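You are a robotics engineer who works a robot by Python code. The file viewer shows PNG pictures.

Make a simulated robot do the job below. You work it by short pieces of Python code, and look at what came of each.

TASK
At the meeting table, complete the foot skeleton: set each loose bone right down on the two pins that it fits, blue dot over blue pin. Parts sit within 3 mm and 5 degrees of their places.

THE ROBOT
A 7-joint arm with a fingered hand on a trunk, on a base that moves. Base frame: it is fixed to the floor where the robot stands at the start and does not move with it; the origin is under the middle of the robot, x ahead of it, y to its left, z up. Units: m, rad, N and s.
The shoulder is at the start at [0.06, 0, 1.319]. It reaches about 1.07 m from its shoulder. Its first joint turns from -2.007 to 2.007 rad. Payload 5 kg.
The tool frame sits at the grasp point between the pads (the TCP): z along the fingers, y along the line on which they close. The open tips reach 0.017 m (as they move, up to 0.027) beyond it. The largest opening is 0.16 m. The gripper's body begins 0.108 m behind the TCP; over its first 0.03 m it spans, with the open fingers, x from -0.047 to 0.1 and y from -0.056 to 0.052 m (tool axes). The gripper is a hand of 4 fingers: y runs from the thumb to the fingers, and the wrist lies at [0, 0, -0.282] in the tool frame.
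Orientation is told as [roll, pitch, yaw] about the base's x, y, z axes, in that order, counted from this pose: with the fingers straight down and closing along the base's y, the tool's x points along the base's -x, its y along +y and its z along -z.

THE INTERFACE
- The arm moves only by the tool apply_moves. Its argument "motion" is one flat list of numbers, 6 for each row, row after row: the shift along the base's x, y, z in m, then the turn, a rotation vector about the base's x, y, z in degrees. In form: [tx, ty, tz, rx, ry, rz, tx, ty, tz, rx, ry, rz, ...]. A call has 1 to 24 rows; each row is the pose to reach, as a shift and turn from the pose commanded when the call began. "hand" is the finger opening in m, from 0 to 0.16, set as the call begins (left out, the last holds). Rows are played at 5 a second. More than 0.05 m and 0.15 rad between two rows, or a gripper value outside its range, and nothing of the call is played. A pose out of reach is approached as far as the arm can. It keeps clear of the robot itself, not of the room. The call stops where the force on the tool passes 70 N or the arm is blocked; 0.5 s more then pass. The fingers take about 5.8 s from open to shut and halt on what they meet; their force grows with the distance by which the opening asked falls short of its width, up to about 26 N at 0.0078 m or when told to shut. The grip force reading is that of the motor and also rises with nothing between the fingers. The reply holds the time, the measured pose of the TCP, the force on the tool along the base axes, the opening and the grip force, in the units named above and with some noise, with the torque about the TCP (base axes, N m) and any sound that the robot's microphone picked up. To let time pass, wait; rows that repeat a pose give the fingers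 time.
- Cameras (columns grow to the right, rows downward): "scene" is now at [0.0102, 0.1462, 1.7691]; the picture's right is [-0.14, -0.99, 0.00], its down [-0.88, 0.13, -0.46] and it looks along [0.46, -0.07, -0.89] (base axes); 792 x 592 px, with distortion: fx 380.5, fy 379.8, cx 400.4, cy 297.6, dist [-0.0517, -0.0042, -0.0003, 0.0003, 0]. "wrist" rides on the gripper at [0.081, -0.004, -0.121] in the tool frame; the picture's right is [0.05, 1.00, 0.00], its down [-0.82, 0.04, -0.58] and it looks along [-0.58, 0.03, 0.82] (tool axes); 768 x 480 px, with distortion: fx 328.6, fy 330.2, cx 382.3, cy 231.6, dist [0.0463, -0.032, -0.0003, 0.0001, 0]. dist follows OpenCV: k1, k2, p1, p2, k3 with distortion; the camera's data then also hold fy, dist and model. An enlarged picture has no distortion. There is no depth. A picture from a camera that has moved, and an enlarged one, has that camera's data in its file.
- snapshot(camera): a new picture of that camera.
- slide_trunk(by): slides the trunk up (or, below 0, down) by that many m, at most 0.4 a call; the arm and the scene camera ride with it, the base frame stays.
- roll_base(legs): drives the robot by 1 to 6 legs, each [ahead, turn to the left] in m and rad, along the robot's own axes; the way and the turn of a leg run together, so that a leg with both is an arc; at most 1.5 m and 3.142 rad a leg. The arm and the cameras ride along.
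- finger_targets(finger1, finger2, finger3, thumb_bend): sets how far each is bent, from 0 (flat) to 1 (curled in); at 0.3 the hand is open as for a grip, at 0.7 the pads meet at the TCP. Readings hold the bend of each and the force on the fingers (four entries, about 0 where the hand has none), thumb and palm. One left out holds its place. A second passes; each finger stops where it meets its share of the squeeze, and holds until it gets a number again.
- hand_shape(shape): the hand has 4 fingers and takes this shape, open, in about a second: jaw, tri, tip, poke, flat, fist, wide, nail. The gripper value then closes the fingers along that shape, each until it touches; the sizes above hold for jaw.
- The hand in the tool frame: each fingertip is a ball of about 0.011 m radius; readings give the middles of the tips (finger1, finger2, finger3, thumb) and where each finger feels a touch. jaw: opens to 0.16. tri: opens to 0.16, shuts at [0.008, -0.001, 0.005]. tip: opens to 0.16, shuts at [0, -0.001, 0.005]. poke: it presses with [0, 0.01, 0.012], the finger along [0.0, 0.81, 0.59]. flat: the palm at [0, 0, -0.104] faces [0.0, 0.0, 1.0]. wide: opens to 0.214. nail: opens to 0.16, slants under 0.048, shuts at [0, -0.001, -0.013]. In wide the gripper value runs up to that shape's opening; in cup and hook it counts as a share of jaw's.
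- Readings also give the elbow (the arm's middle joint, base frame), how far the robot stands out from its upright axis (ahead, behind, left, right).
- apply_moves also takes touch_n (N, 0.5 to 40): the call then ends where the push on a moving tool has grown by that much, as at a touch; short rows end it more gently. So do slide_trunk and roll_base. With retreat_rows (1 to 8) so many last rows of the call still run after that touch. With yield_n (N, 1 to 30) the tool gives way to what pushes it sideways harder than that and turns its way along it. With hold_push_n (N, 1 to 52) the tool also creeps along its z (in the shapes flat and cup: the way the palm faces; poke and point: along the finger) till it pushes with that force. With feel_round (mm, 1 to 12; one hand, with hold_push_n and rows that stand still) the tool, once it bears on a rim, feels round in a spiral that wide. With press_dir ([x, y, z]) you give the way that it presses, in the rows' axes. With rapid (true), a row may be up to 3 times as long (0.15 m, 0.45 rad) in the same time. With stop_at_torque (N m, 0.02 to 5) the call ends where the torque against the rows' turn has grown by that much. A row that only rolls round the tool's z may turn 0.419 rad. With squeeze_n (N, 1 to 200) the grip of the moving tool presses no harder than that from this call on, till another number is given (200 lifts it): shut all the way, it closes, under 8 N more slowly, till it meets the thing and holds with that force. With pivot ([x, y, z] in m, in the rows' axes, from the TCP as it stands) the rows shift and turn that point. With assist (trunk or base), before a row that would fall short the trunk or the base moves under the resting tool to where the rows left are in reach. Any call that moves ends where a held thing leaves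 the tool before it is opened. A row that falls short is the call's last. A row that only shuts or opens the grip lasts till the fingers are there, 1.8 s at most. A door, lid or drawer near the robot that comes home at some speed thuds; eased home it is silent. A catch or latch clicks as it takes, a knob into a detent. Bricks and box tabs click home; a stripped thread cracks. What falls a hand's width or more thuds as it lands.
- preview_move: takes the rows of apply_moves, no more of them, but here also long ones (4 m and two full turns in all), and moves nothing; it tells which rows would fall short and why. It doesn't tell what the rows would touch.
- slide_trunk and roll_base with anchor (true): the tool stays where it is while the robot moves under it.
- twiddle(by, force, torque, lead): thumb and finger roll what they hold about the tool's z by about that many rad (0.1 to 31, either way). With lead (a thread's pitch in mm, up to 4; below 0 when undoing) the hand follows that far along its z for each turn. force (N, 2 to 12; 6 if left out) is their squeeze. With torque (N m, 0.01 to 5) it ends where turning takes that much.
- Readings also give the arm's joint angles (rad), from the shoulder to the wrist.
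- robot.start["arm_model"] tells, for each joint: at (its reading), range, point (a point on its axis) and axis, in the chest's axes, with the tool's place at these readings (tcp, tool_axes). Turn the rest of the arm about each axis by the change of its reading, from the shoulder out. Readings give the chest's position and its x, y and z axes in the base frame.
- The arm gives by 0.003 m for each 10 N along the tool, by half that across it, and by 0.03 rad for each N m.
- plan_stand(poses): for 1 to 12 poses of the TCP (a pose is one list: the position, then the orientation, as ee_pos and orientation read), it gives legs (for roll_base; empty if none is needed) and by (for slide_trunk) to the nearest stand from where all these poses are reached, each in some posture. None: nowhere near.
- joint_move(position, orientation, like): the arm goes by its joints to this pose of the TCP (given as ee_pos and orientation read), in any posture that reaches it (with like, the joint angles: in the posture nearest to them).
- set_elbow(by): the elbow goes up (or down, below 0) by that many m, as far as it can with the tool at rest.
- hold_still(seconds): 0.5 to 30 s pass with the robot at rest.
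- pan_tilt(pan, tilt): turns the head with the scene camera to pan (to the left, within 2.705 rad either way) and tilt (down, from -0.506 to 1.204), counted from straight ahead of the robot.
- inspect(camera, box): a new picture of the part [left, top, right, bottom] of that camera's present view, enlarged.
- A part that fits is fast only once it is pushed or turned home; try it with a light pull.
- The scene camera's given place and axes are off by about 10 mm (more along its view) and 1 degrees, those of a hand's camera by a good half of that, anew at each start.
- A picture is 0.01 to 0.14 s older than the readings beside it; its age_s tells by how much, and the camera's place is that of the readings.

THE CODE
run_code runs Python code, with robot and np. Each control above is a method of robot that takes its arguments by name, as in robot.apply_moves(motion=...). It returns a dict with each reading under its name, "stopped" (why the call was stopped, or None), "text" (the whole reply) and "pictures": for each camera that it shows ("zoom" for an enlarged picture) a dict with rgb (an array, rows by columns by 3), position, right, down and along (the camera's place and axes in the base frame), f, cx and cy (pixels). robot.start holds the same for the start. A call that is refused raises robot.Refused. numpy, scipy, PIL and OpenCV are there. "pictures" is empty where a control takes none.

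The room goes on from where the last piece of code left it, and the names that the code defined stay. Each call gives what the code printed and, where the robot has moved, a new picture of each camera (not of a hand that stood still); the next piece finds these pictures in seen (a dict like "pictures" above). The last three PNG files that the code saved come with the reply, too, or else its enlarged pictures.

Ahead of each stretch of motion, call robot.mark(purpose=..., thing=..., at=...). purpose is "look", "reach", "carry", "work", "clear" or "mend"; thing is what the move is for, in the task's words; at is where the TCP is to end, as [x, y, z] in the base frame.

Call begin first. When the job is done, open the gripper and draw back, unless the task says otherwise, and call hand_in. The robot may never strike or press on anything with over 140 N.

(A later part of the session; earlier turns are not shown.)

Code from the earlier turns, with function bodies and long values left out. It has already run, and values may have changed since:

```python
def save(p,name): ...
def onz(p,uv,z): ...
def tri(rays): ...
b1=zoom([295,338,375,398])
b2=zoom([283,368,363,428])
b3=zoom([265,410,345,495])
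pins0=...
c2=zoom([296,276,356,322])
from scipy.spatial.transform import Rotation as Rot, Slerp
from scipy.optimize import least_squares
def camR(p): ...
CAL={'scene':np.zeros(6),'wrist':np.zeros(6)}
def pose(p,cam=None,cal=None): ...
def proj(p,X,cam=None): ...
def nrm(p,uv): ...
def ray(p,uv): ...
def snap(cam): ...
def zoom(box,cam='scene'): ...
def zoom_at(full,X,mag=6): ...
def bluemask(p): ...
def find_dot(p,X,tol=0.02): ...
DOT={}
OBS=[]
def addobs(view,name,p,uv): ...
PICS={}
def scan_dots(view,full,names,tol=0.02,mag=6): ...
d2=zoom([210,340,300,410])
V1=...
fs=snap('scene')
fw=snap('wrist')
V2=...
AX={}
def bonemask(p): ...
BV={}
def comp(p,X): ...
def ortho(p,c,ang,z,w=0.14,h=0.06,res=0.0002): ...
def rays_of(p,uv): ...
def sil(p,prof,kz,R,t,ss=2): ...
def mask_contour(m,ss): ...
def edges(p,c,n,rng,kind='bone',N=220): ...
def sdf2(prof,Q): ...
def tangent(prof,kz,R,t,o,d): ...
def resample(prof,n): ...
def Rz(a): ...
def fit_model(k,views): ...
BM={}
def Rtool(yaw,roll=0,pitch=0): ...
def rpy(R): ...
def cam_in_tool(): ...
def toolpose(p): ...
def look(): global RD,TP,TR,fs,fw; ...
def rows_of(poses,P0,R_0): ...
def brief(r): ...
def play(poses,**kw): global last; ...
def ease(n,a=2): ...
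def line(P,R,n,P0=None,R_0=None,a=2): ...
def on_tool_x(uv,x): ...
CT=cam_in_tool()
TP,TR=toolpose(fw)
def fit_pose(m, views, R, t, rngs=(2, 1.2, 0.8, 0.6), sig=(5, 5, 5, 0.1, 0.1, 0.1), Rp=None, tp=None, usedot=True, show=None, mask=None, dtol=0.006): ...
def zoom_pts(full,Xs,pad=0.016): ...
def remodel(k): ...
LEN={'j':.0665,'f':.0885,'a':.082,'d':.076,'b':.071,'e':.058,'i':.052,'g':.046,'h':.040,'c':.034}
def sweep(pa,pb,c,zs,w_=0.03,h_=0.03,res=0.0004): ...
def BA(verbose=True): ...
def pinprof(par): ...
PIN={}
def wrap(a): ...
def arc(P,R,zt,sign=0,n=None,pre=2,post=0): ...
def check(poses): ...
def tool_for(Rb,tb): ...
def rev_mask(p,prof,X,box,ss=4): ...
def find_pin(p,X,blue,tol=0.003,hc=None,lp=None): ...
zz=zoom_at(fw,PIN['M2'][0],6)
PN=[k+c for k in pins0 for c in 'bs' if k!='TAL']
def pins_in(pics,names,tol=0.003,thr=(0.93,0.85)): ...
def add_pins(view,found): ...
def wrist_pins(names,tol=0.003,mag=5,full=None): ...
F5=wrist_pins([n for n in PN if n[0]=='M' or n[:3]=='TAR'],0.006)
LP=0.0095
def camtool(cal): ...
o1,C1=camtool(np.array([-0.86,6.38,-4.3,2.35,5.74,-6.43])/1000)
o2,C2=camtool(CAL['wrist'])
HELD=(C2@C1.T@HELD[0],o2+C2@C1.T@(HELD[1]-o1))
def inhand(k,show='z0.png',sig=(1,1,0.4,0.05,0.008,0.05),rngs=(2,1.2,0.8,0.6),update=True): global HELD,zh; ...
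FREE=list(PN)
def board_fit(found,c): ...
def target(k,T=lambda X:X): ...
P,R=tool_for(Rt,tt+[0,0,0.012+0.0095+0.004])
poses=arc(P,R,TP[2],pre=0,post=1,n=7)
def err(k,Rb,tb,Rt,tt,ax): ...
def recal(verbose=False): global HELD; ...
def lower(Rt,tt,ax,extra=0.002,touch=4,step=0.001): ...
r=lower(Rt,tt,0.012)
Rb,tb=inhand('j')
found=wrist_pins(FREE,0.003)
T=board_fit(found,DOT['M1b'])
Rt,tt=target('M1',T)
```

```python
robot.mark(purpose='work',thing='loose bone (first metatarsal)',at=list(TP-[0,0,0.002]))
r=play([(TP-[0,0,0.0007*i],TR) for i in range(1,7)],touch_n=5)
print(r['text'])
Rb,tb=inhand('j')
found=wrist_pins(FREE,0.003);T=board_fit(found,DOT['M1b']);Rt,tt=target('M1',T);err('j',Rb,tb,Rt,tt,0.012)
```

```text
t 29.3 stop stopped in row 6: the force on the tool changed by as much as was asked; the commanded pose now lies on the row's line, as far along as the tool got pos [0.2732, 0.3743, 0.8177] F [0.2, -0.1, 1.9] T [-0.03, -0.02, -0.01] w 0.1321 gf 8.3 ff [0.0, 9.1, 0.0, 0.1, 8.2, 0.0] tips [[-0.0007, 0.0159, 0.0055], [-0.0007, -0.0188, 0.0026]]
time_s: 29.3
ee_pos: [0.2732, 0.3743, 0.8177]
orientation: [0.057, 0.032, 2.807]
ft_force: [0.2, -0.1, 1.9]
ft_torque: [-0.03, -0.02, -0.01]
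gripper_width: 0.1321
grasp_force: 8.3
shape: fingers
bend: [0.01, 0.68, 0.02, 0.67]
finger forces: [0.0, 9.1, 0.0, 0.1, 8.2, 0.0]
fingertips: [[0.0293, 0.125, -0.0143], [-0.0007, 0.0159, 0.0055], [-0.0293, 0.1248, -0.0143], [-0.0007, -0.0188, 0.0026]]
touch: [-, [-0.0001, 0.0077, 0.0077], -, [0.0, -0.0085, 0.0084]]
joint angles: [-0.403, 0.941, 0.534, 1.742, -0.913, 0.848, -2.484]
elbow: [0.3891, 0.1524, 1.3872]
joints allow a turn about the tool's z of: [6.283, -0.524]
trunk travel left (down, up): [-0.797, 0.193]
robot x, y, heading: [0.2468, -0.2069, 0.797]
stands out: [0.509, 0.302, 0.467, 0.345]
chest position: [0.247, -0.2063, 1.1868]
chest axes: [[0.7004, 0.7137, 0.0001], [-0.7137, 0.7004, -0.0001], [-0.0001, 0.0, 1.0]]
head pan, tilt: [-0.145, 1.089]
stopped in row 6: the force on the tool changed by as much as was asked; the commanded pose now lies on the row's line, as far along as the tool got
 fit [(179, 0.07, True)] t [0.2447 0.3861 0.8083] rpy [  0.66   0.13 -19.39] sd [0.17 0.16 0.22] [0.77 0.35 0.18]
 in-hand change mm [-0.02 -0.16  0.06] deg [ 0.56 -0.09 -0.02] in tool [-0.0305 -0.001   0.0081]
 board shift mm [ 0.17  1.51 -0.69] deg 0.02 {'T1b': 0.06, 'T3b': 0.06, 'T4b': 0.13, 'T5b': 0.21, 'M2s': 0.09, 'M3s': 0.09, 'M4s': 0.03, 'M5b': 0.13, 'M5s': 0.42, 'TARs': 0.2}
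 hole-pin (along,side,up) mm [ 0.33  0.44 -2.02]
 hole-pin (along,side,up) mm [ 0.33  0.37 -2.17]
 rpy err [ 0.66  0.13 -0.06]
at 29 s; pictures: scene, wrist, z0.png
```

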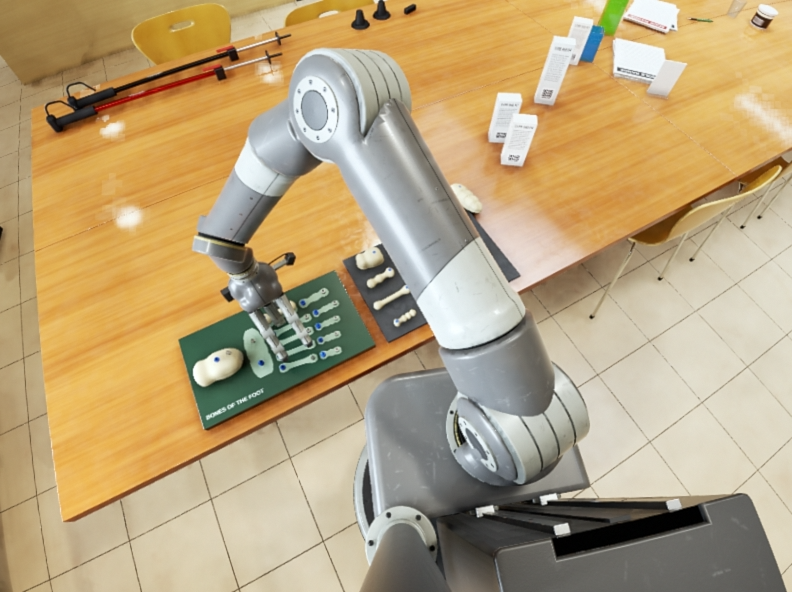

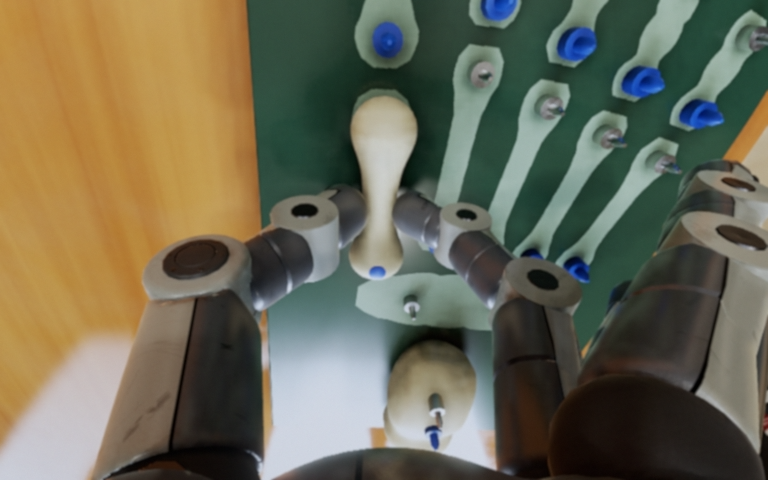

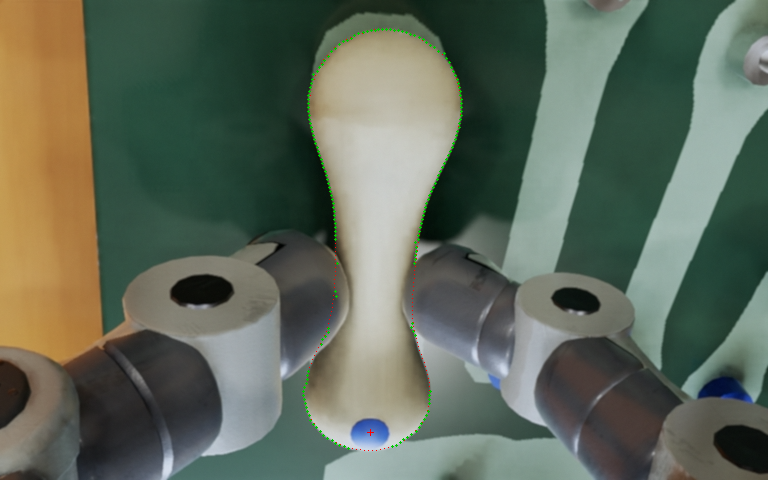

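```python
HD={'a':.0112,'b':.0112,'d':.0112,'f':.0112,'c':.0096,'g':.0096,'h':.0096,'i':.0096,'e':.0123,'j':.0136}
def fit_model(k,views):
    m0=BM[k];prof=m0['prof'].copy();n=len(prof);kz=m0['kz'];R=Rz(np.arctan2(m0['R'][1,0],m0['R'][0,0]));t=DOT[k]-[0,0,HD[k]]
    # each view is shifted so that its dot falls on the mapped dot
    sh=[]
    for p in views:
        f=find_dot(p,DOT[k],0.006)
        if f is None: sh.append(np.zeros(3));continue
        o,d=ray(p,f[0]);sh.append(o+d*((DOT[k]-o)@d)-DOT[k])
    for it,rg in enumerate([2,1.5,1,0.8,0.7,0.6]):
        Js=[];Fs=[]
        for p,s_ in zip(views,sh):
            sc=p['f']/((t-pose(p)[0])@pose(p)[1][:,2]);c,nn=sil(p,prof,kz,R,t+s_);e=edges(p,c,nn,max(2,rg*0.001*sc))
            o,dd=rays_of(p,e);f,X,G,j,u=tangent(prof,kz,R,t+s_,o,dd)
            J=np.zeros((len(f),2+n));J[:,0]=-np.cross(X,G)[:,2];J[:,1]=-G[:,2]*X[:,2]/kz
            J[np.arange(len(f)),2+j]-=1-u;J[np.arange(len(f)),3+j]-=u;Js.append(J);Fs.append(f)
        J=np.vstack(Js);F=np.concatenate(Fs);wt=1/np.sqrt(1+(F/(rg*0.0004))**2)
        S=np.c_[np.zeros((n-2,2)),np.diff(np.eye(n),2,axis=0)]*1.0;Pm=np.diag(np.r_[0.002,0.003,np.full(n,0.6)])
        x=np.linalg.lstsq(np.vstack([J*wt[:,None],S,Pm]),np.r_[-F*wt,np.zeros(2*n)],rcond=None)[0]
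        R=R@Rz(x[0]);kz+=x[1]
        T=np.gradient(prof,axis=0);N_=np.c_[-T[:,1],T[:,0]];N_/=np.linalg.norm(N_,axis=1)[:,None];N_[0]=[-1,0];N_[-1]=[1,0]
        prof=prof+N_*x[2:,None];prof[[0,-1],1]=0
    return dict(prof=prof,kz=kz,R=R,t=t,dot=np.r_[0,0,HD[k]],rms=np.median(abs(F)))
for k in 'abcdefghi': remodel(k)
WHERE={k:(BM[k]['R'],BM[k]['t']) for k in BM};Rt,tt=target('M1');WHERE['j']=(Rt,tt+[0,0,0.010])
def spheres(skip):
    out=[]
    for k,(R,t) in WHERE.items():
        if k==skip: continue
        if k in BM:
            pr=BM[k]['prof'][3:-3]
            out+=[(k,t+R[:,0]*s_,np.interp(s_,pr[:,0],pr[:,1])) for s_ in np.linspace(0,LEN[k],25)]
    if skip!='tal': out+=[('tal',DOT['tal']+np.array([-0.94*s_,0.34*s_,-0.023]),0.024) for s_ in (0,0.015,0.03)]
    return out
def clearance(P,R,skip,half=0.0145):
    caps={'idle1':([.03,.111,-.003],[.03,.085,-.05],.011),'idle3':([-.03,.111,-.003],[-.03,.085,-.05],.011),'idle1up':([.03,.125,-.0145],[.03,.09,-.055],.011),'idle3up':([-.03,.125,-.0145],[-.03,.09,-.055],.011),
          'finger':([0,half-.001,.0056],[0,half+.017,-.0125],.0105),'thumb':([0,-half-.001,.006],[0,-half-.0155,-.017],.0125)}
    S=spheres(skip);C=np.array([s_[1] for s_ in S]);rr=np.array([s_[2] for s_ in S]);o={}
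    for n,(a,b,r_) in caps.items():
        Q=P+np.linspace(a,b,25)@R.T;d=np.linalg.norm(Q[:,None]-C,axis=2).min(0)-rr-r_;o[n]=(S[d.argmin()][0],round(float(d.min())*1000,1))
    return {n:v for n,v in o.items() if v[1]<8}
GS={'f':.044,'a':.041,'d':.038,'b':.0355,'e':.0325,'i':.0265,'g':.0245,'h':.0235,'c':.020}
PL={'j':'M1','f':'M2','a':'M3','d':'M4','b':'M5','e':'T1','i':'T2','g':'T3','h':'T4','c':'T5'}
def grasp_pose(k,Rb,tb,silver_side,roll=3.5,dz=0.0):
    yaw=np.degrees(np.arctan2(Rb[1,0],Rb[0,0]))+(180 if silver_side else 0);R=Rtool(yaw,roll);G=tb+Rb[:,0]*GS[k]
    P=G-R@[0,-0.001,0.009];P[2]=0.7995+0.026*np.radians(roll-3.3)+(tb[2]-BM[k]['t'][2])+dz;return P,R
for k in 'fadbeighc':
    for ss in (True,False):
        P,R=grasp_pose(k,*WHERE[k],ss);print(k,'yaw %.0f'%rpy(R)[2],clearance(P,R,k,0.024))
FREE=[n for n in FREE if n[:2]!='M1']
robot.mark(purpose='clear',thing='loose bone (first metatarsal)',at=list(TP+[0,0,0.04]))
last=r=robot.finger_targets(finger2=0.64,thumb_bend=0.635);brief(r);print(r['bend']);look()
P,R=grasp_pose('f',*WHERE['f'],False);poses=arc(P+[0,0,0.035],R,0.865,pre=2,post=1);txt=check(poses)
```

```text
a t [0.622  0.2698 0.7871] rpy [  0.    0.  -26.9] kz 1.02 dot [ 0.   0.  11.2] med 0.14
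b t [0.5983 0.204  0.7873] rpy [  0.   0. -20.] kz 0.99 dot [ 0.   0.  11.2] med 0.11
c t [0.5907 0.1414 0.7869] rpy [  0.   0. -32.] kz 1.01 dot [0.  0.  9.6] med 0.06
d t [0.5996 0.0614 0.787 ] rpy [  0.    0.  143.7] kz 1.10 dot [ 0.   0.  11.2] med 0.11
e t [0.5426 0.2358 0.7897] rpy [  0.    0.  162.8] kz 1.00 dot [ 0.   0.  12.3] med 0.05
f t [0.5294 0.1699 0.7872] rpy [  0.    0.  159.5] kz 1.01 dot [ 0.   0.  11.2] med 0.09
g t [0.4394 0.1332 0.7869] rpy [  0.    0.  -18.2] kz 1.02 dot [0.  0.  9.6] med 0.05
h t [0.7491 0.112  0.7866] rpy [  0.    0.  140.1] kz 1.02 dot [0.  0.  9.6] med 0.08
i t [0.7434 0.0647 0.7866] rpy [  0.    0.  145.4] kz 1.02 dot [0.  0.  9.6] med 0.08
f yaw -21 {'idle1': ('tal', -3.0), 'idle3': ('tal', -10.9), 'idle1up': ('tal', 1.5), 'idle3up': ('tal', -5.3)}
f yaw 159 {}
a yaw 153 {}
a yaw -27 {}
d yaw -36 {'idle1': ('b', 4.7)}
d yaw 144 {}
b yaw 160 {'idle3': ('d', 7.0)}
b yaw -20 {}
e yaw -17 {'finger': ('tal', -3.3)}
e yaw 163 {'thumb': ('tal', -5.4)}
i yaw -35 {'finger': ('h', -0.2)}
i yaw 145 {'thumb': ('h', -4.0)}
g yaw 162 {}
g yaw -18 {'idle1': ('e', 7.1), 'idle3': ('e', 5.2)}
h yaw -40 {'thumb': ('i', -1.3)}
h yaw 140 {'finger': ('i', 2.3)}
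c yaw 148 {}
c yaw -32 {}
t 30.4 stop None pos [0.2721, 0.3751, 0.8165] F [0.0, 0.0, -0.2] T [0.0, 0.02, 0.0] w 0.143 gf 0.0 ff [0.0, 0.1, 0.1, 0.0, 0.0, 0.0] tips [[0.0, 0.0222, 0.0051], [0.0006, -0.0275, 0.0039]]
[0.0, 0.65, 0.01, 0.62]
rows 13 max step 0.038 0.005
every row is in reach
fingertips at the last pose, as now bent (base frame): [[0.473, 0.055, 0.86], [0.481, 0.163, 0.83], [0.417, 0.077, 0.859], [0.498, 0.209, 0.829]]
at 30 s; pictures: scene, wrist
```

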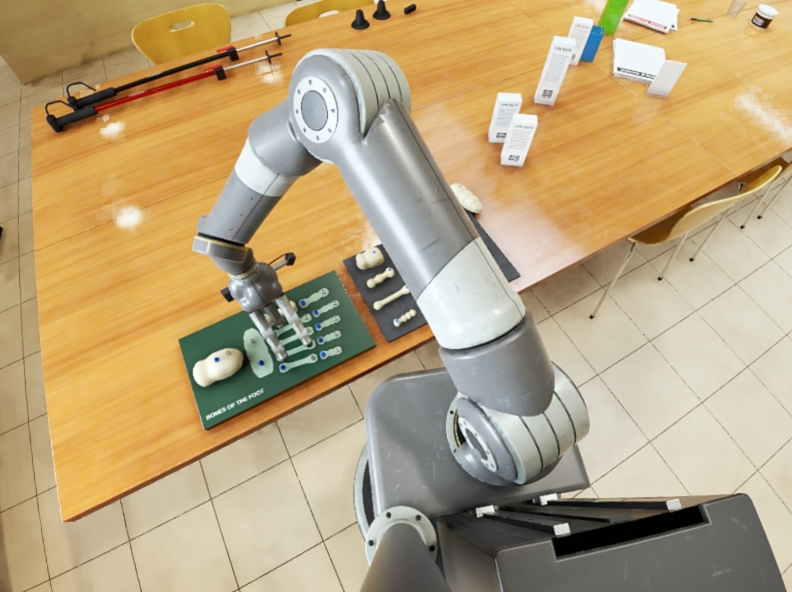

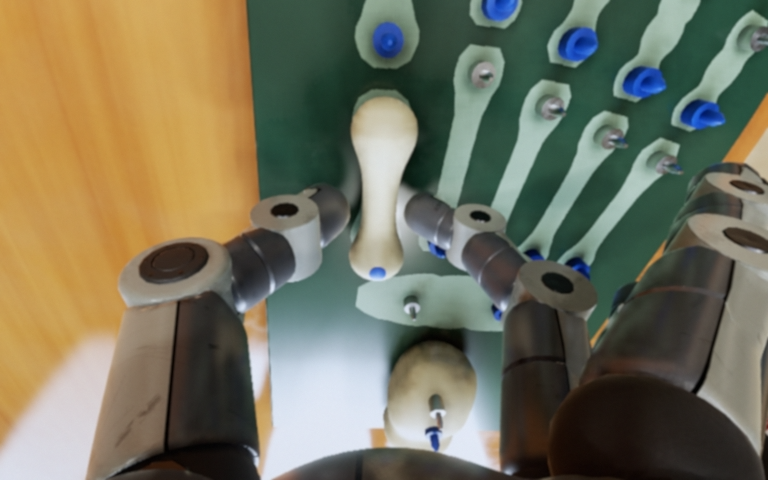

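```python
NAME={'j':'first metatarsal','f':'second metatarsal','a':'third metatarsal','d':'fourth metatarsal','b':'fifth metatarsal','e':'big toe','i':'second toe','g':'third toe','h':'fourth toe','c':'little toe','tal':'talus','tar':'midfoot block'}
def mark(pur,k,P): robot.mark(purpose=pur,thing='loose bone (%s)'%NAME[k],at=[float(x) for x in P])
def locate(k,view,others=(),show='z0.png'):
    n0=len(OBS);scan_dots(view,fw,[k,*others],tol=0.006)
    if len(OBS)>n0: recal()
    m=BM[k];z=zoom_pts(fw,[m['t'],m['t']+m['R'][:,0]*LEN[k]],0.02);BV[k].append(z);remodel(k);m=BM[k];WHERE[k]=(m['R'],m['t'])
    return fit_pose(m,[z],m['R'],m['t'],sig=(3,3,0.7,0.05,0.005,0.05),show=show)
k='f';P,R=grasp_pose(k,*WHERE[k],False);mark('reach',k,P)
r=play(arc(P+[0,0,0.03],R,0.86,pre=3,post=1),hand=0.026);print(r['shape'],r['bend'],r['joint angles'])
Rb,tb=locate(k,'w7',['e','g','b','c'])
save(zoom_pts(fs,[DOT['M1b'],DOT['M1s']],0.05),'z1.png')
```

```text
t 33.7 stop None pos [0.4862, 0.1828, 0.8298] F [-0.4, 0.7, -0.6] T [0.01, -0.01, 0.01] w 0.028 gf 0.0 ff [0.0, 0.1, 0.1, 0.0, 0.0, 0.0] tips [[0.0, 0.0241, 0.0055], [0.0, -0.0259, 0.0039]]
tip [0.01, 0.64, 0.02, 0.63] [0.18, 0.716, 0.496, 2.196, -0.925, 0.565, -2.758]
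w7 f (array([377.7033, 266.7758]), array([8.4, 8.5])) True
w7 e (array([376.2349, 266.9919]), array([8.4, 8.5])) True
w7 g None False
scene [-2.82 11.22 -9.02  5.45  3.96  0.62] [1.42 1.3  1.91 1.21 1.61 2.45]
wrist [ 0.27  4.15 -5.87  2.64  2.28 -4.53] [0.59 0.91 0.66 1.61 2.01 2.25] rms 0.048 gap res [ 0.578  -0.0989] cam in tool [ 0.0813 -0.0034 -0.1279]
f t [0.5291 0.1695 0.7873] rpy [  0.    0.  159.4] kz 1.03 dot [ 0.   0.  11.2] med 0.11
 fit [(219, 0.08, True)] t [0.5282 0.1703 0.7878] rpy [  0.34  -0.21 159.48] sd [0.15 0.11 0.47] [0.73 0.22 0.13]
at 34 s; pictures: scene, wrist, z0.png, z1.png
```

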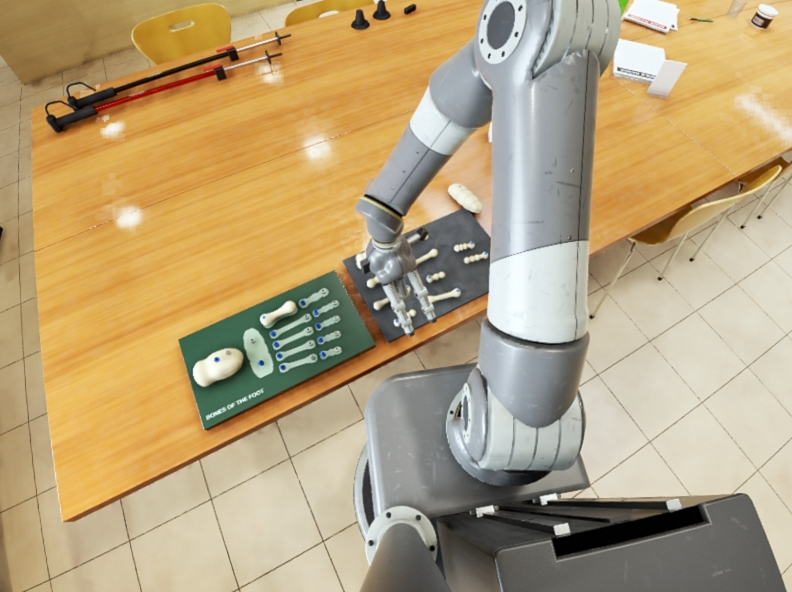

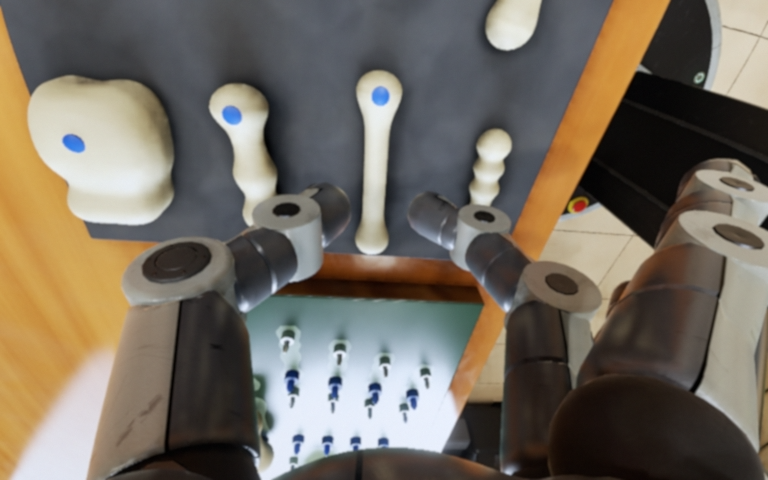

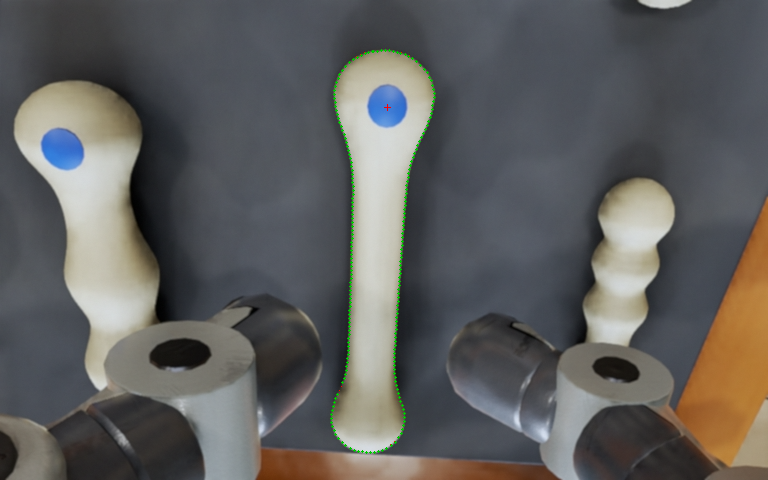

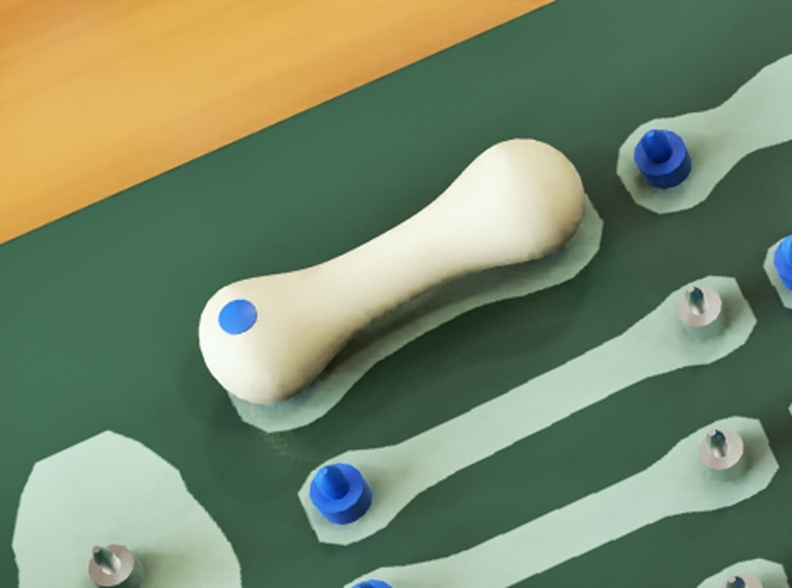

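```python
TALV=[c2,PICS['s1','tal'],PICS['s2','tal'],zoom([10,60,200,240],'wrist')]
scan_dots('w7',fw,['tal'],tol=0.006)
def touchline(r): print([l for l in r['text'].split('\n') if l.startswith(('touch','sound','heard'))],r['bend'],'idle z',r['fingertips'][0][2],r['fingertips'][2][2])
def descend(k,Rb,tb,ss,**kw):
    P,R=grasp_pose(k,Rb,tb,ss,**kw);mark('reach',k,P);print('grasp at',P,rpy(R))
    n=max(4,int(np.linalg.norm(P-TP)/0.005)+2);return play(line(P,R,n,a=2),touch_n=3)
def pinch(k,hand=0.005,sq=10,n=4,lift=0.0):
    global HELD
    r=play([(TP+[0,0,lift],TR)]*n,hand=hand,squeeze_n=sq);touchline(r);m=BM[k]
    z=zoom_pts(fw,[m['t'],m['t']+m['R'][:,0]*LEN[k]],0.02)
    R2,t2=fit_pose(m,[z],m['R'],m['t'],rngs=(3,2,1.2,0.8,0.6),sig=(3,3,0.7,0.1,0.005,0.1),show='z0.png')
    HELD=(TR.T@R2,(t2-TP)@TR);print('grip point in tool',(t2+R2[:,0]*GS[k]-TP)@TR);return r
r=descend(k,Rb,tb,False);touchline(r)
if abs(r['ee_pos'][2]-0.7995)<0.003: r=pinch(k)
```

```text
w7 tal (array([391.8444, 254.2722]), array([7.9, 8.4])) True
grasp at [0.4869 0.1853 0.8001] [  3.5      0.     159.4786]
t 35.6 stop None pos [0.4904, 0.1837, 0.7993] F [-0.7, 0.7, 0.6] T [0.0, -0.02, 0.03] w 0.028 gf 0.1 ff [0.0, 0.0, 0.1, 0.1, 0.0, 0.0] tips [[0.0, 0.0241, 0.0055], [0.0, -0.0259, 0.0039]]
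[] [0.01, 0.64, 0.02, 0.63] idle z -0.0151 -0.0146
t 38.1 stop None pos [0.4903, 0.1836, 0.7996] F [0.5, -0.6, -0.1] T [0.01, 0.0, 0.02] w 0.008 gf 9.8 ff [0.1, 6.6, 0.0, 0.1, 6.6, 0.0] tips [[0.0005, 0.0121, 0.0045], [0.0002, -0.0145, 0.0022]]
['touch: [-, [0.0001, 0.0036, 0.0085], -, [0.0002, -0.0063, 0.0082]]'] [0.23, 0.7, 0.23, 0.68] idle z 0.0031 0.0026
 fit [(183, 0.08, True)] t [0.5296 0.1701 0.7877] rpy [  0.33  -0.23 159.49] sd [0.18 0.11 0.47] [0.75 0.21 0.13]
grip point in tool [-0.0016 -0.0013  0.0125]
at 38 s; pictures: scene, wrist, z0.png
```

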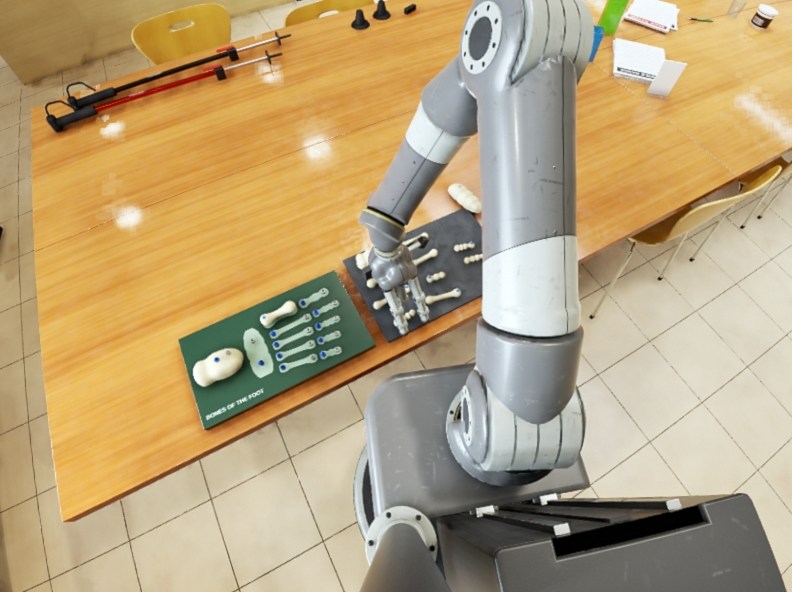

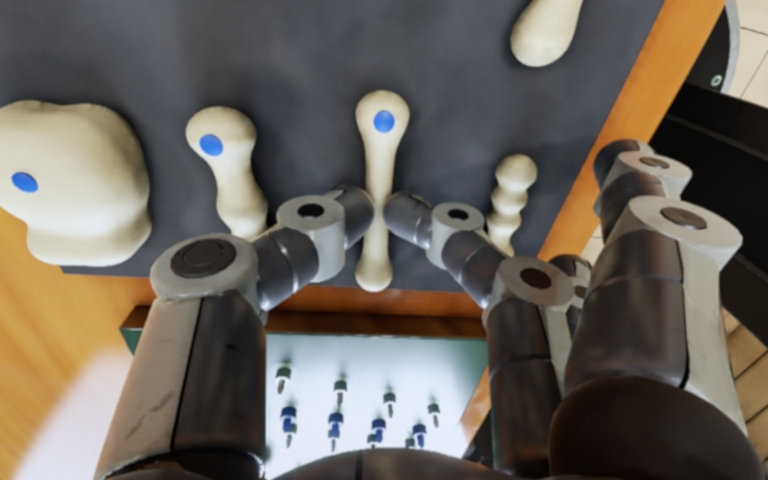

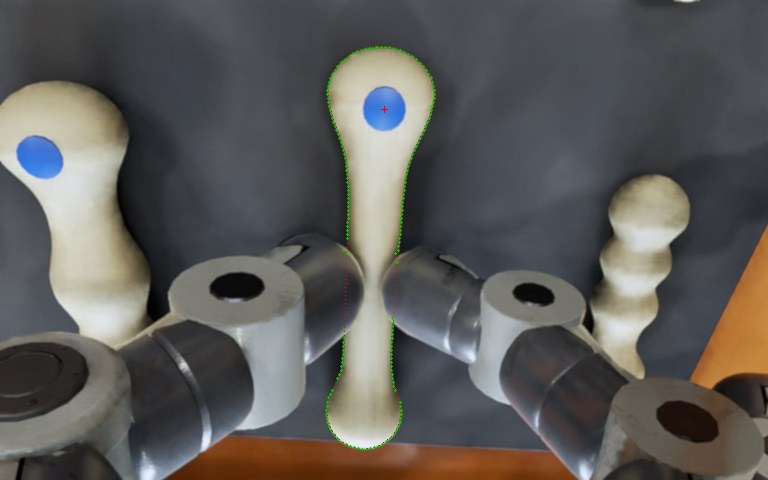

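```python
Rt,tt=target('M2');Pp,Rp=tool_for(Rt,tt+[0,0,0.008]);mark('carry',k,Pp)
def fingers(**kw):
    global last
    last=r=robot.finger_targets(**kw);brief(r);print('mean force',r.get('mean force'));touchline(r);look();return r
r=fingers(finger1=0,finger3=0)
Rb,tb=inhand(k)
P,R=tool_for(Rt,tt+[0,0,0.008+LP+0.005]);print(P,rpy(R),clearance(Pp,Rp,k))
poses=arc(P,R,0.865,-1,pre=1,post=1,n=22);txt=check(poses)
print(np.array([np.r_[p_,rpy(R_)[2]] for p_,R_ in poses]))
```

```text
t 39.0 stop None pos [0.4903, 0.1836, 0.7996] F [-0.9, 0.0, -0.4] T [-0.02, -0.01, -0.01] w 0.1163 gf 6.5 ff [0.0, 6.6, 0.0, 0.0, 6.6, 0.0] tips [[0.0005, 0.0121, 0.0045], [0.0002, -0.0145, 0.0022]]
mean force [-0.12, 0.33, -0.02]
['touch: [-, [-0.0006, 0.0036, 0.0081], -, [0.0, -0.0052, 0.0082]]'] [0.13, 0.7, 0.13, 0.68] idle z -0.0052 -0.0053
 fit [(182, 0.08, True)] t [0.5295 0.1702 0.7877] rpy [  0.35  -0.38 159.47] sd [0.15 0.11 0.35] [0.73 0.23 0.13]
 in-hand change mm [-0.01 -0.   -0.02] deg [ 0.02 -0.14 -0.02] in tool [ 0.0424 -0.0014  0.0127]
[0.272  0.3346 0.8339] [  3.0339   0.4431 -22.4376] {'finger': ('j', 2.3)}
rows 24 max step 0.026 0.152
would fall short: row 23, 24 (row 23: joint 7 at its end (1 is at the shoulder); short by 0.003 m and 2.286 rad; another posture of the arm reaches the last pose; with assist the robot looks for a place from which the rows are in reach)
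fingertips at the last pose, as now bent (base frame): [[0.287, 0.448, 0.844], [0.276, 0.345, 0.828], [0.342, 0.425, 0.843], [0.266, 0.32, 0.829]]
[[  0.4896   0.1845   0.8105 159.4472]
 [  0.4853   0.1874   0.8327 155.8506]
 [  0.4749   0.1947   0.8549 147.1161]
 [  0.4644   0.2019   0.865  138.3815]
 [  0.454    0.2091   0.865  129.6469]
 [  0.4435   0.2163   0.865  120.9123]
 [  0.4331   0.2235   0.865  112.1777]
 [  0.4226   0.2307   0.865  103.4431]
 [  0.4122   0.2379   0.865   94.7086]
 [  0.4017   0.2451   0.865   85.974 ]
 [  0.3913   0.2523   0.865   77.2394]
 [  0.3808   0.2595   0.865   68.5048]
 [  0.3704   0.2668   0.865   59.7702]
 [  0.3599   0.274    0.865   51.0357]
 [  0.3495   0.2812   0.865   42.3011]
 [  0.339    0.2884   0.865   33.5665]
 [  0.3286   0.2956   0.865   24.8319]
 [  0.3181   0.3028   0.865   16.0973]
 [  0.3077   0.31     0.865    7.3627]
 [  0.2972   0.3172   0.8618  -1.3718]
 [  0.2868   0.3244   0.854  -10.1064]
 [  0.2763   0.3317   0.8448 -18.841 ]
 [  0.272    0.3346   0.8371 -22.4376]
 [  0.272    0.3346   0.8339 -22.4376]]
at 39 s; pictures: scene, wrist, z0.png
```

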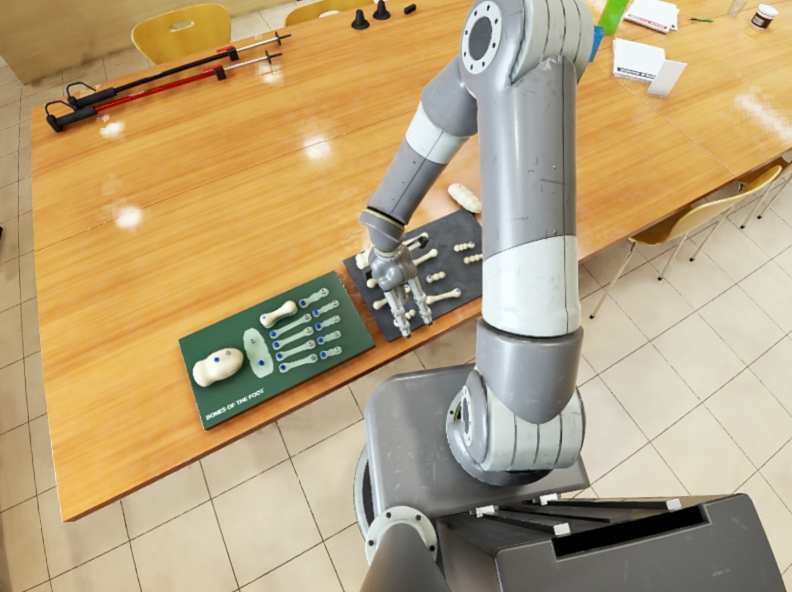

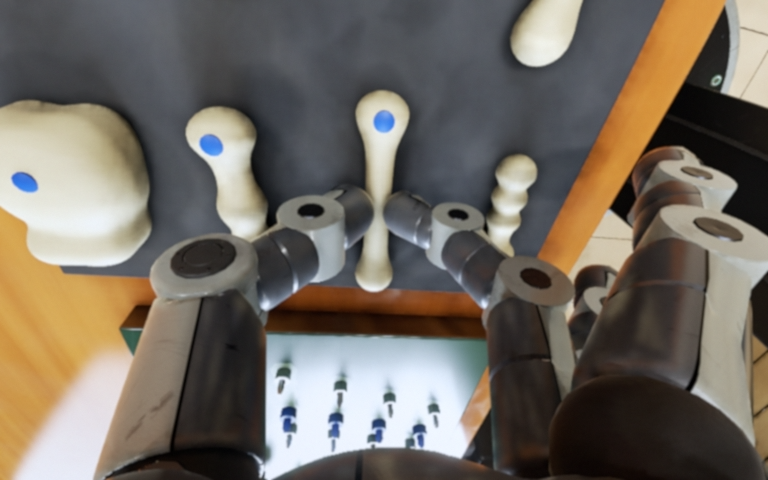

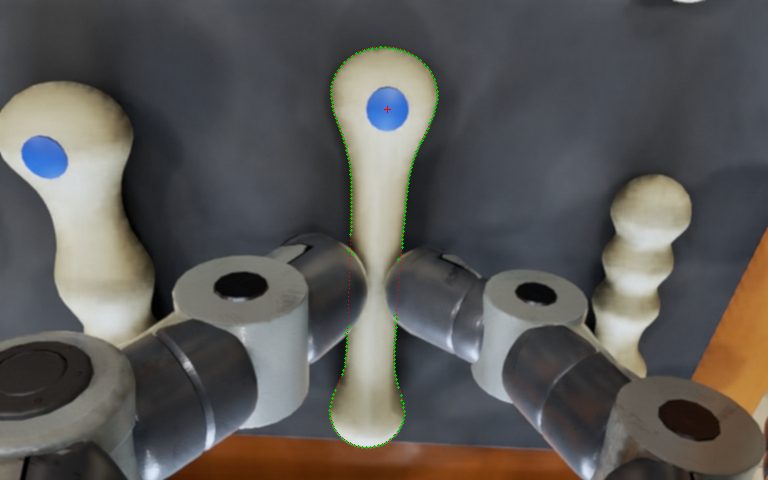

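```python
def rows_of(poses,P0,R_0):
    out=[];pv=np.zeros(3)
    for P,R in poses:
        v=Rot.from_matrix(R@R_0.T).as_rotvec(degrees=True);a=np.linalg.norm(v)
        if a>1e-6:
            v2=v*(1-360/a)
            if np.linalg.norm(v2-pv)<np.linalg.norm(v-pv): v=v2
        pv=v;out+=[float(x) for x in np.r_[P-P0,v]]
    return out
AXH={k_:0.0081 for k_ in 'abdf'};AXH.update({k_:0.0076 for k_ in 'cghi'});AXH.update(e=0.0100,j=0.010)
def lift(k,h=0.012):
    H0=HELD;r=play([(TP+[0,0,h*u],TR) for u in (0.2,0.55,1)]);touchline(r);inhand(k,None,sig=(2,2,2,0.1,0.03,0.1))
    g=lambda H:H[1]+H[0][:,0]*GS[k]
    return r['stopped'] is None and np.linalg.norm(g(HELD)-g(H0))<0.0015 and min(r['finger forces'][1],r['finger forces'][4])>3
def measure(k,view=None,show='z0.png',sig=(1,1,0.4,0.05,0.008,0.05)):
    global Rb,tb,Rt,tt,found
    found=wrist_pins(FREE,0.004)
    if view:
        T=board_fit(found,DOT[PL[k]+'b'])
        good={n:v for n,v in found.items() if np.linalg.norm(np.cross(T(DOT[n])-ray(v[0],v[1])[0],ray(v[0],v[1])[1]))<0.0003}
        if len(good)>=4:
            for n,v in good.items(): addobs(view,n,v[0],v[1])
            recal();found=good
    Rb,tb=inhand(k,show,sig=sig);T=board_fit(found,DOT[PL[k]+'b']);Rt,tt=target(PL[k],T);err(k,Rb,tb,Rt,tt,AXH[k])
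def carry(k,sign,zt=0.865,n=None):
    Rt,tt=target(PL[k]);P,R=tool_for(Rt,tt+[0,0,AXH[k]+LP+0.006]);poses=arc(P,R,zt,sign,pre=0,post=1,n=n)
    if 'every row is in reach' not in check(poses): return None
    r=play(poses);touchline(r);return r
if lift(k):
    r=carry(k,-1,n=23)
    if r:
        measure(k,'w8');save(zoom_pts(fs,[tt,tt+Rt[:,0]*LEN[k]],0.04),'z1.png')
```

```text
t 39.9 stop stopped in row 3: the held thing left the tool; the commanded pose is now the measured one pos [0.4885, 0.1836, 0.812] F [0.2, -0.1, 0.7] T [-0.01, -0.01, 0.01] w 0.1213 gf 0.1 ff [0.0, 0.1, 0.1, 0.0, 0.0, 0.1] tips [[0.0001, 0.0071, 0.0032], [-0.0006, -0.0122, 0.0026]]
[] [0.06, 0.72, 0.07, 0.69] idle z -0.0111 -0.0117
 fit [(145, 0.32, True)] t [0.5299 0.1701 0.794 ] rpy [  0.93  -2.79 159.78] sd [0.28 0.17 1.14] [1.02 0.68 0.23]
 in-hand change mm [-1.03 -1.58 -4.99] deg [ 0.74 -2.44  0.38] in tool [ 0.0434 -0.0032  0.0176]
at 40 s; pictures: scene, wrist, 253_zoom.png
```

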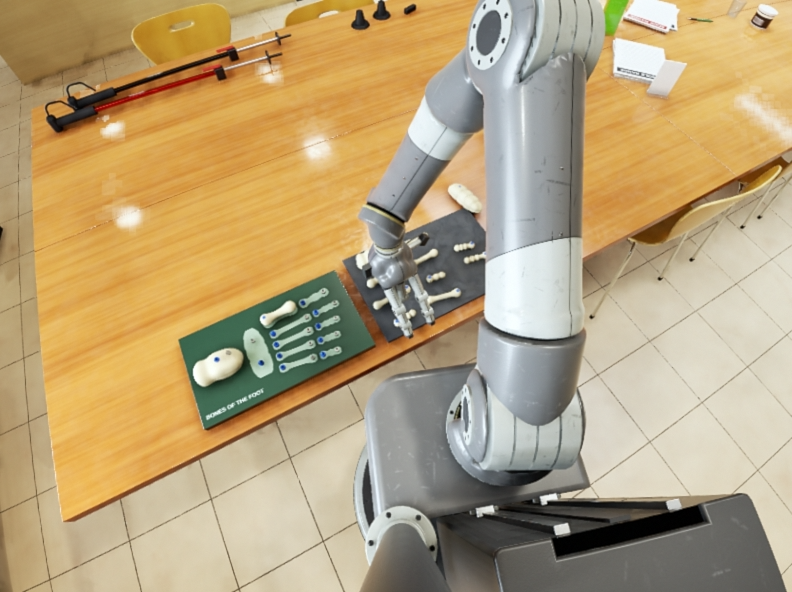

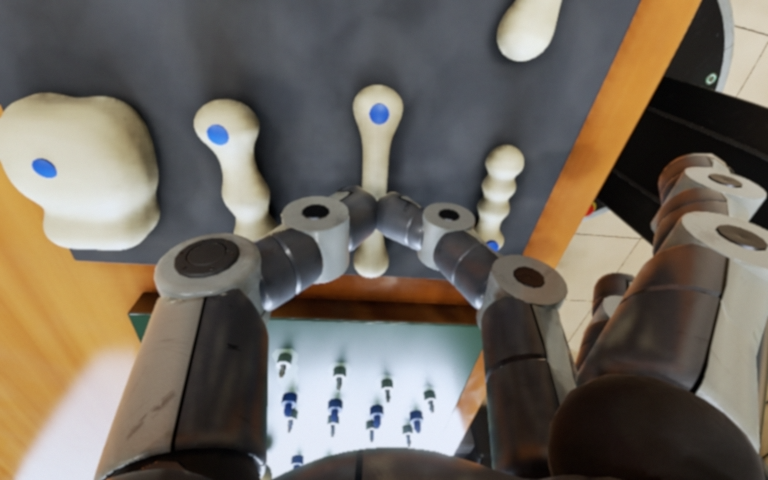

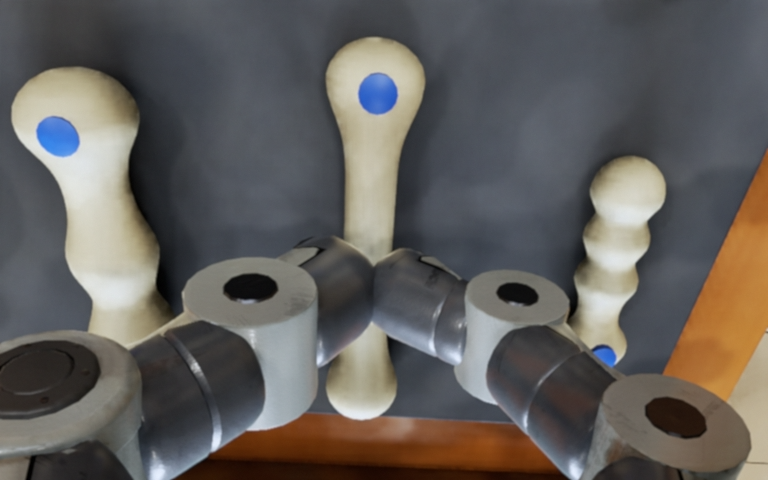

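```python
m=BM[k];z=zoom_pts(fw,[m['t'],m['t']+m['R'][:,0]*LEN[k]],0.02)
Rb,tb=fit_pose(m,[z],m['R'],m['t'],rngs=(3,2,1.2,0.8,0.6),sig=(3,3,0.7,0.1,0.005,0.1))
def clearance(P,R,skip,half=0.0145):
    caps={'finger':([0,half-.001,.0056],[0,half+.017,-.0125],.0105),'thumb':([0,-half-.001,.006],[0,-half-.0155,-.017],.0125)}
    for i,x in ((1,.03),(3,-.03)):
        caps['idle%d_.3'%i]=([x,.09,.007],[x,.08,-.05],.012);caps['idle%d_.14'%i]=([x,.111,-.003],[x,.085,-.05],.012);caps['idle%d_up'%i]=([x,.125,-.0145],[x,.09,-.055],.012)
    S=spheres(skip);C=np.array([s_[1] for s_ in S]);rr=np.array([s_[2] for s_ in S]);o={}
    for n,(a,b,r_) in caps.items():
        Q=P+np.linspace(a,b,25)@R.T;d=np.linalg.norm(Q[:,None]-C,axis=2).min(0)-rr-r_;o[n]=(S[d.argmin()][0],round(float(d.min())*1000,1))
    return {n:v for n,v in o.items() if v[1]<8}
P,R=grasp_pose(k,Rb,tb,False,roll=0.0);print(P,clearance(P-[0,0,0.002],R,k,0.024))
mark('mend',k,P)
P1=P+[0,0,0.004]
poses=line(np.r_[P[:2],TP[2]],R,4,a=0)+line(P1,R,3,np.r_[P[:2],TP[2]],R,a=0)+[(P1-[0,0,0.001*i],R) for i in range(1,9)]
r=play(poses,hand=0.024,touch_n=3);touchline(r);print(r['orientation'],TP)
z=zoom_pts(fw,[m['t'],m['t']+m['R'][:,0]*LEN[k]],0.02)
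Rb,tb=fit_pose(m,[z],Rb,tb,rngs=(3,2,1.2,0.8,0.6),sig=(3,3,0.7,0.1,0.005,0.1));print('grip point in tool',(tb+Rb[:,0]*GS[k]-TP)@TR)
save(zoom([310,170,450,257],'wrist'),'z0.png')
```

```text
fit [(199, 0.08, True)] t [0.5286 0.1704 0.7876] rpy [  0.18  -0.24 159.47] sd [0.17 0.1  0.46] [0.72 0.21 0.13]
[0.4871 0.1849 0.7982] {'idle1_.3': ('g', 7.9), 'idle3_.3': ('g', 3.4)}
t 43.0 stop stopped in row 13: the force on the tool changed by as much as was asked; the commanded pose now lies on the row's line, as far along as the tool got pos [0.4864, 0.1847, 0.7982] F [0.3, 0.5, 0.0] T [0.02, 0.03, 0.03] w 0.0243 gf 0.1 ff [0.0, 0.0, 0.1, 0.1, 0.5, 0.1] tips [[-0.0004, 0.0215, 0.0064], [0.0001, -0.0254, 0.0042]]
['touch: [-, -, -, [-0.0025, -0.0275, 0.0192]]'] [0.02, 0.64, 0.01, 0.64] idle z -0.0148 -0.0155
[-0.002, 0.003, 2.783] [0.487  0.1841 0.7977]
 fit [(241, 0.06, True)] t [0.5285 0.1696 0.7873] rpy [  0.11  -0.25 159.41] sd [0.17 0.1  0.45] [0.71 0.21 0.12]
grip point in tool [-0.0001 -0.001   0.0102]
at 43 s; pictures: scene, wrist, z0.png
```

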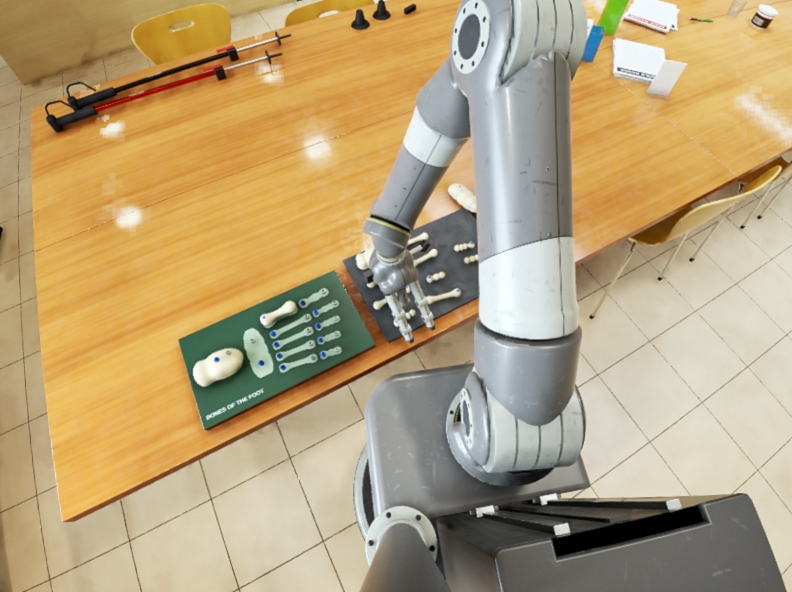

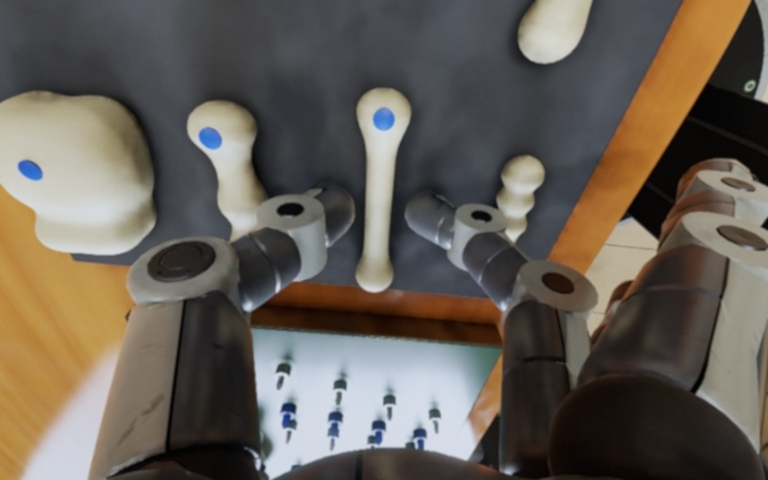

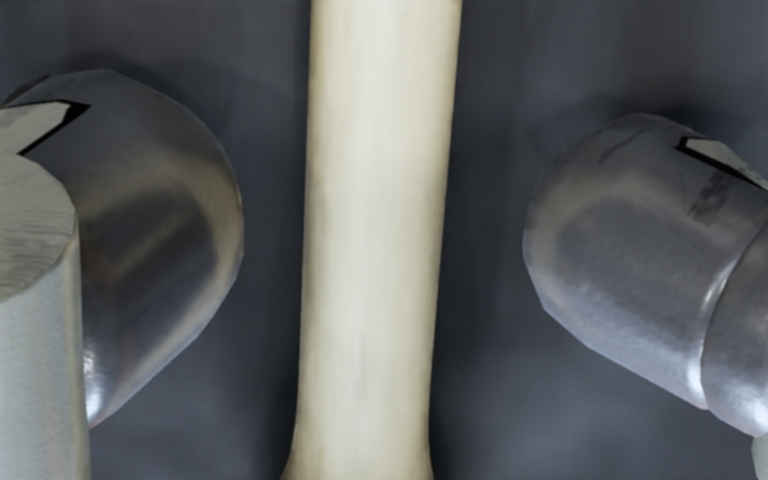

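```python
def pinch(k,sq=9,n=3,push=3):
    global HELD
    r=play([(TP,TR)]*n,hand=0.0,squeeze_n=sq,hold_push_n=push);touchline(r);print(r.get('mean force'));m=BM[k]
    z=zoom_pts(fw,[m['t'],m['t']+m['R'][:,0]*LEN[k]],0.02)
    R2,t2=fit_pose(m,[z],m['R'],m['t'],rngs=(3,2,1.2,0.8,0.6),sig=(3,3,0.7,0.1,0.005,0.1),show='z0.png')
    HELD=(TR.T@R2,(t2-TP)@TR);print('grip point in tool',(t2+R2[:,0]*GS[k]-TP)@TR);return r
r=pinch(k);print(r['text'])
```

```text
t 44.9 stop None pos [0.4866, 0.1849, 0.7985] F [0.2, 1.0, 2.8] T [-0.03, 0.01, -0.01] w 0.006 gf 4.7 ff [0.0, 5.8, 0.1, 0.0, 5.7, 0.1] tips [[-0.0006, 0.0126, 0.0058], [0.0004, -0.0165, 0.0032]]
['touch: [-, [0.0002, 0.005, 0.0083], -, [-0.0005, -0.0087, 0.0102]]'] [0.15, 0.69, 0.13, 0.68] idle z -0.004 -0.0037
[-0.09, 0.28, 2.64]
 fit [(221, 0.07, True)] t [0.5287 0.1702 0.7873] rpy [  0.08  -0.15 159.41] sd [0.17 0.1  0.45] [0.72 0.2  0.12]
grip point in tool [-0.0001 -0.0013  0.0105]
time_s: 44.9
ee_pos: [0.4866, 0.1849, 0.7985]
orientation: [-0.002, 0.003, 2.783]
ft_force: [0.2, 1.0, 2.8]
mean force: [-0.09, 0.28, 2.64]
ft_torque: [-0.03, 0.01, -0.01]
gripper_width: 0.006
grasp_force: 4.7
shape: tip
bend: [0.15, 0.69, 0.13, 0.68]
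finger forces: [0.0, 5.8, 0.1, 0.0, 5.7, 0.1]
fingertips: [[0.0297, 0.1093, -0.004], [-0.0006, 0.0126, 0.0058], [-0.0301, 0.1107, -0.0037], [0.0004, -0.0165, 0.0032]]
touch: [-, [0.0002, 0.005, 0.0083], -, [-0.0005, -0.0087, 0.0102]]
joint angles: [0.087, 0.75, 0.37, 2.229, -1.018, 0.367, -2.56]
elbow: [0.5033, 0.0384, 1.4448]
joints allow a turn about the tool's z of: [6.283, -0.524]
trunk travel left (down, up): [-0.797, 0.193]
robot x, y, heading: [0.2467, -0.2069, 0.797]
stands out: [0.521, 0.302, 0.345, 0.345]
chest position: [0.2471, -0.2064, 1.1869]
chest axes: [[0.7004, 0.7137, 0.0001], [-0.7137, 0.7004, 0.0], [-0.0001, 0.0, 1.0]]
head pan, tilt: [-0.145, 1.089]
at 45 s; pictures: scene, wrist, z0.png
```

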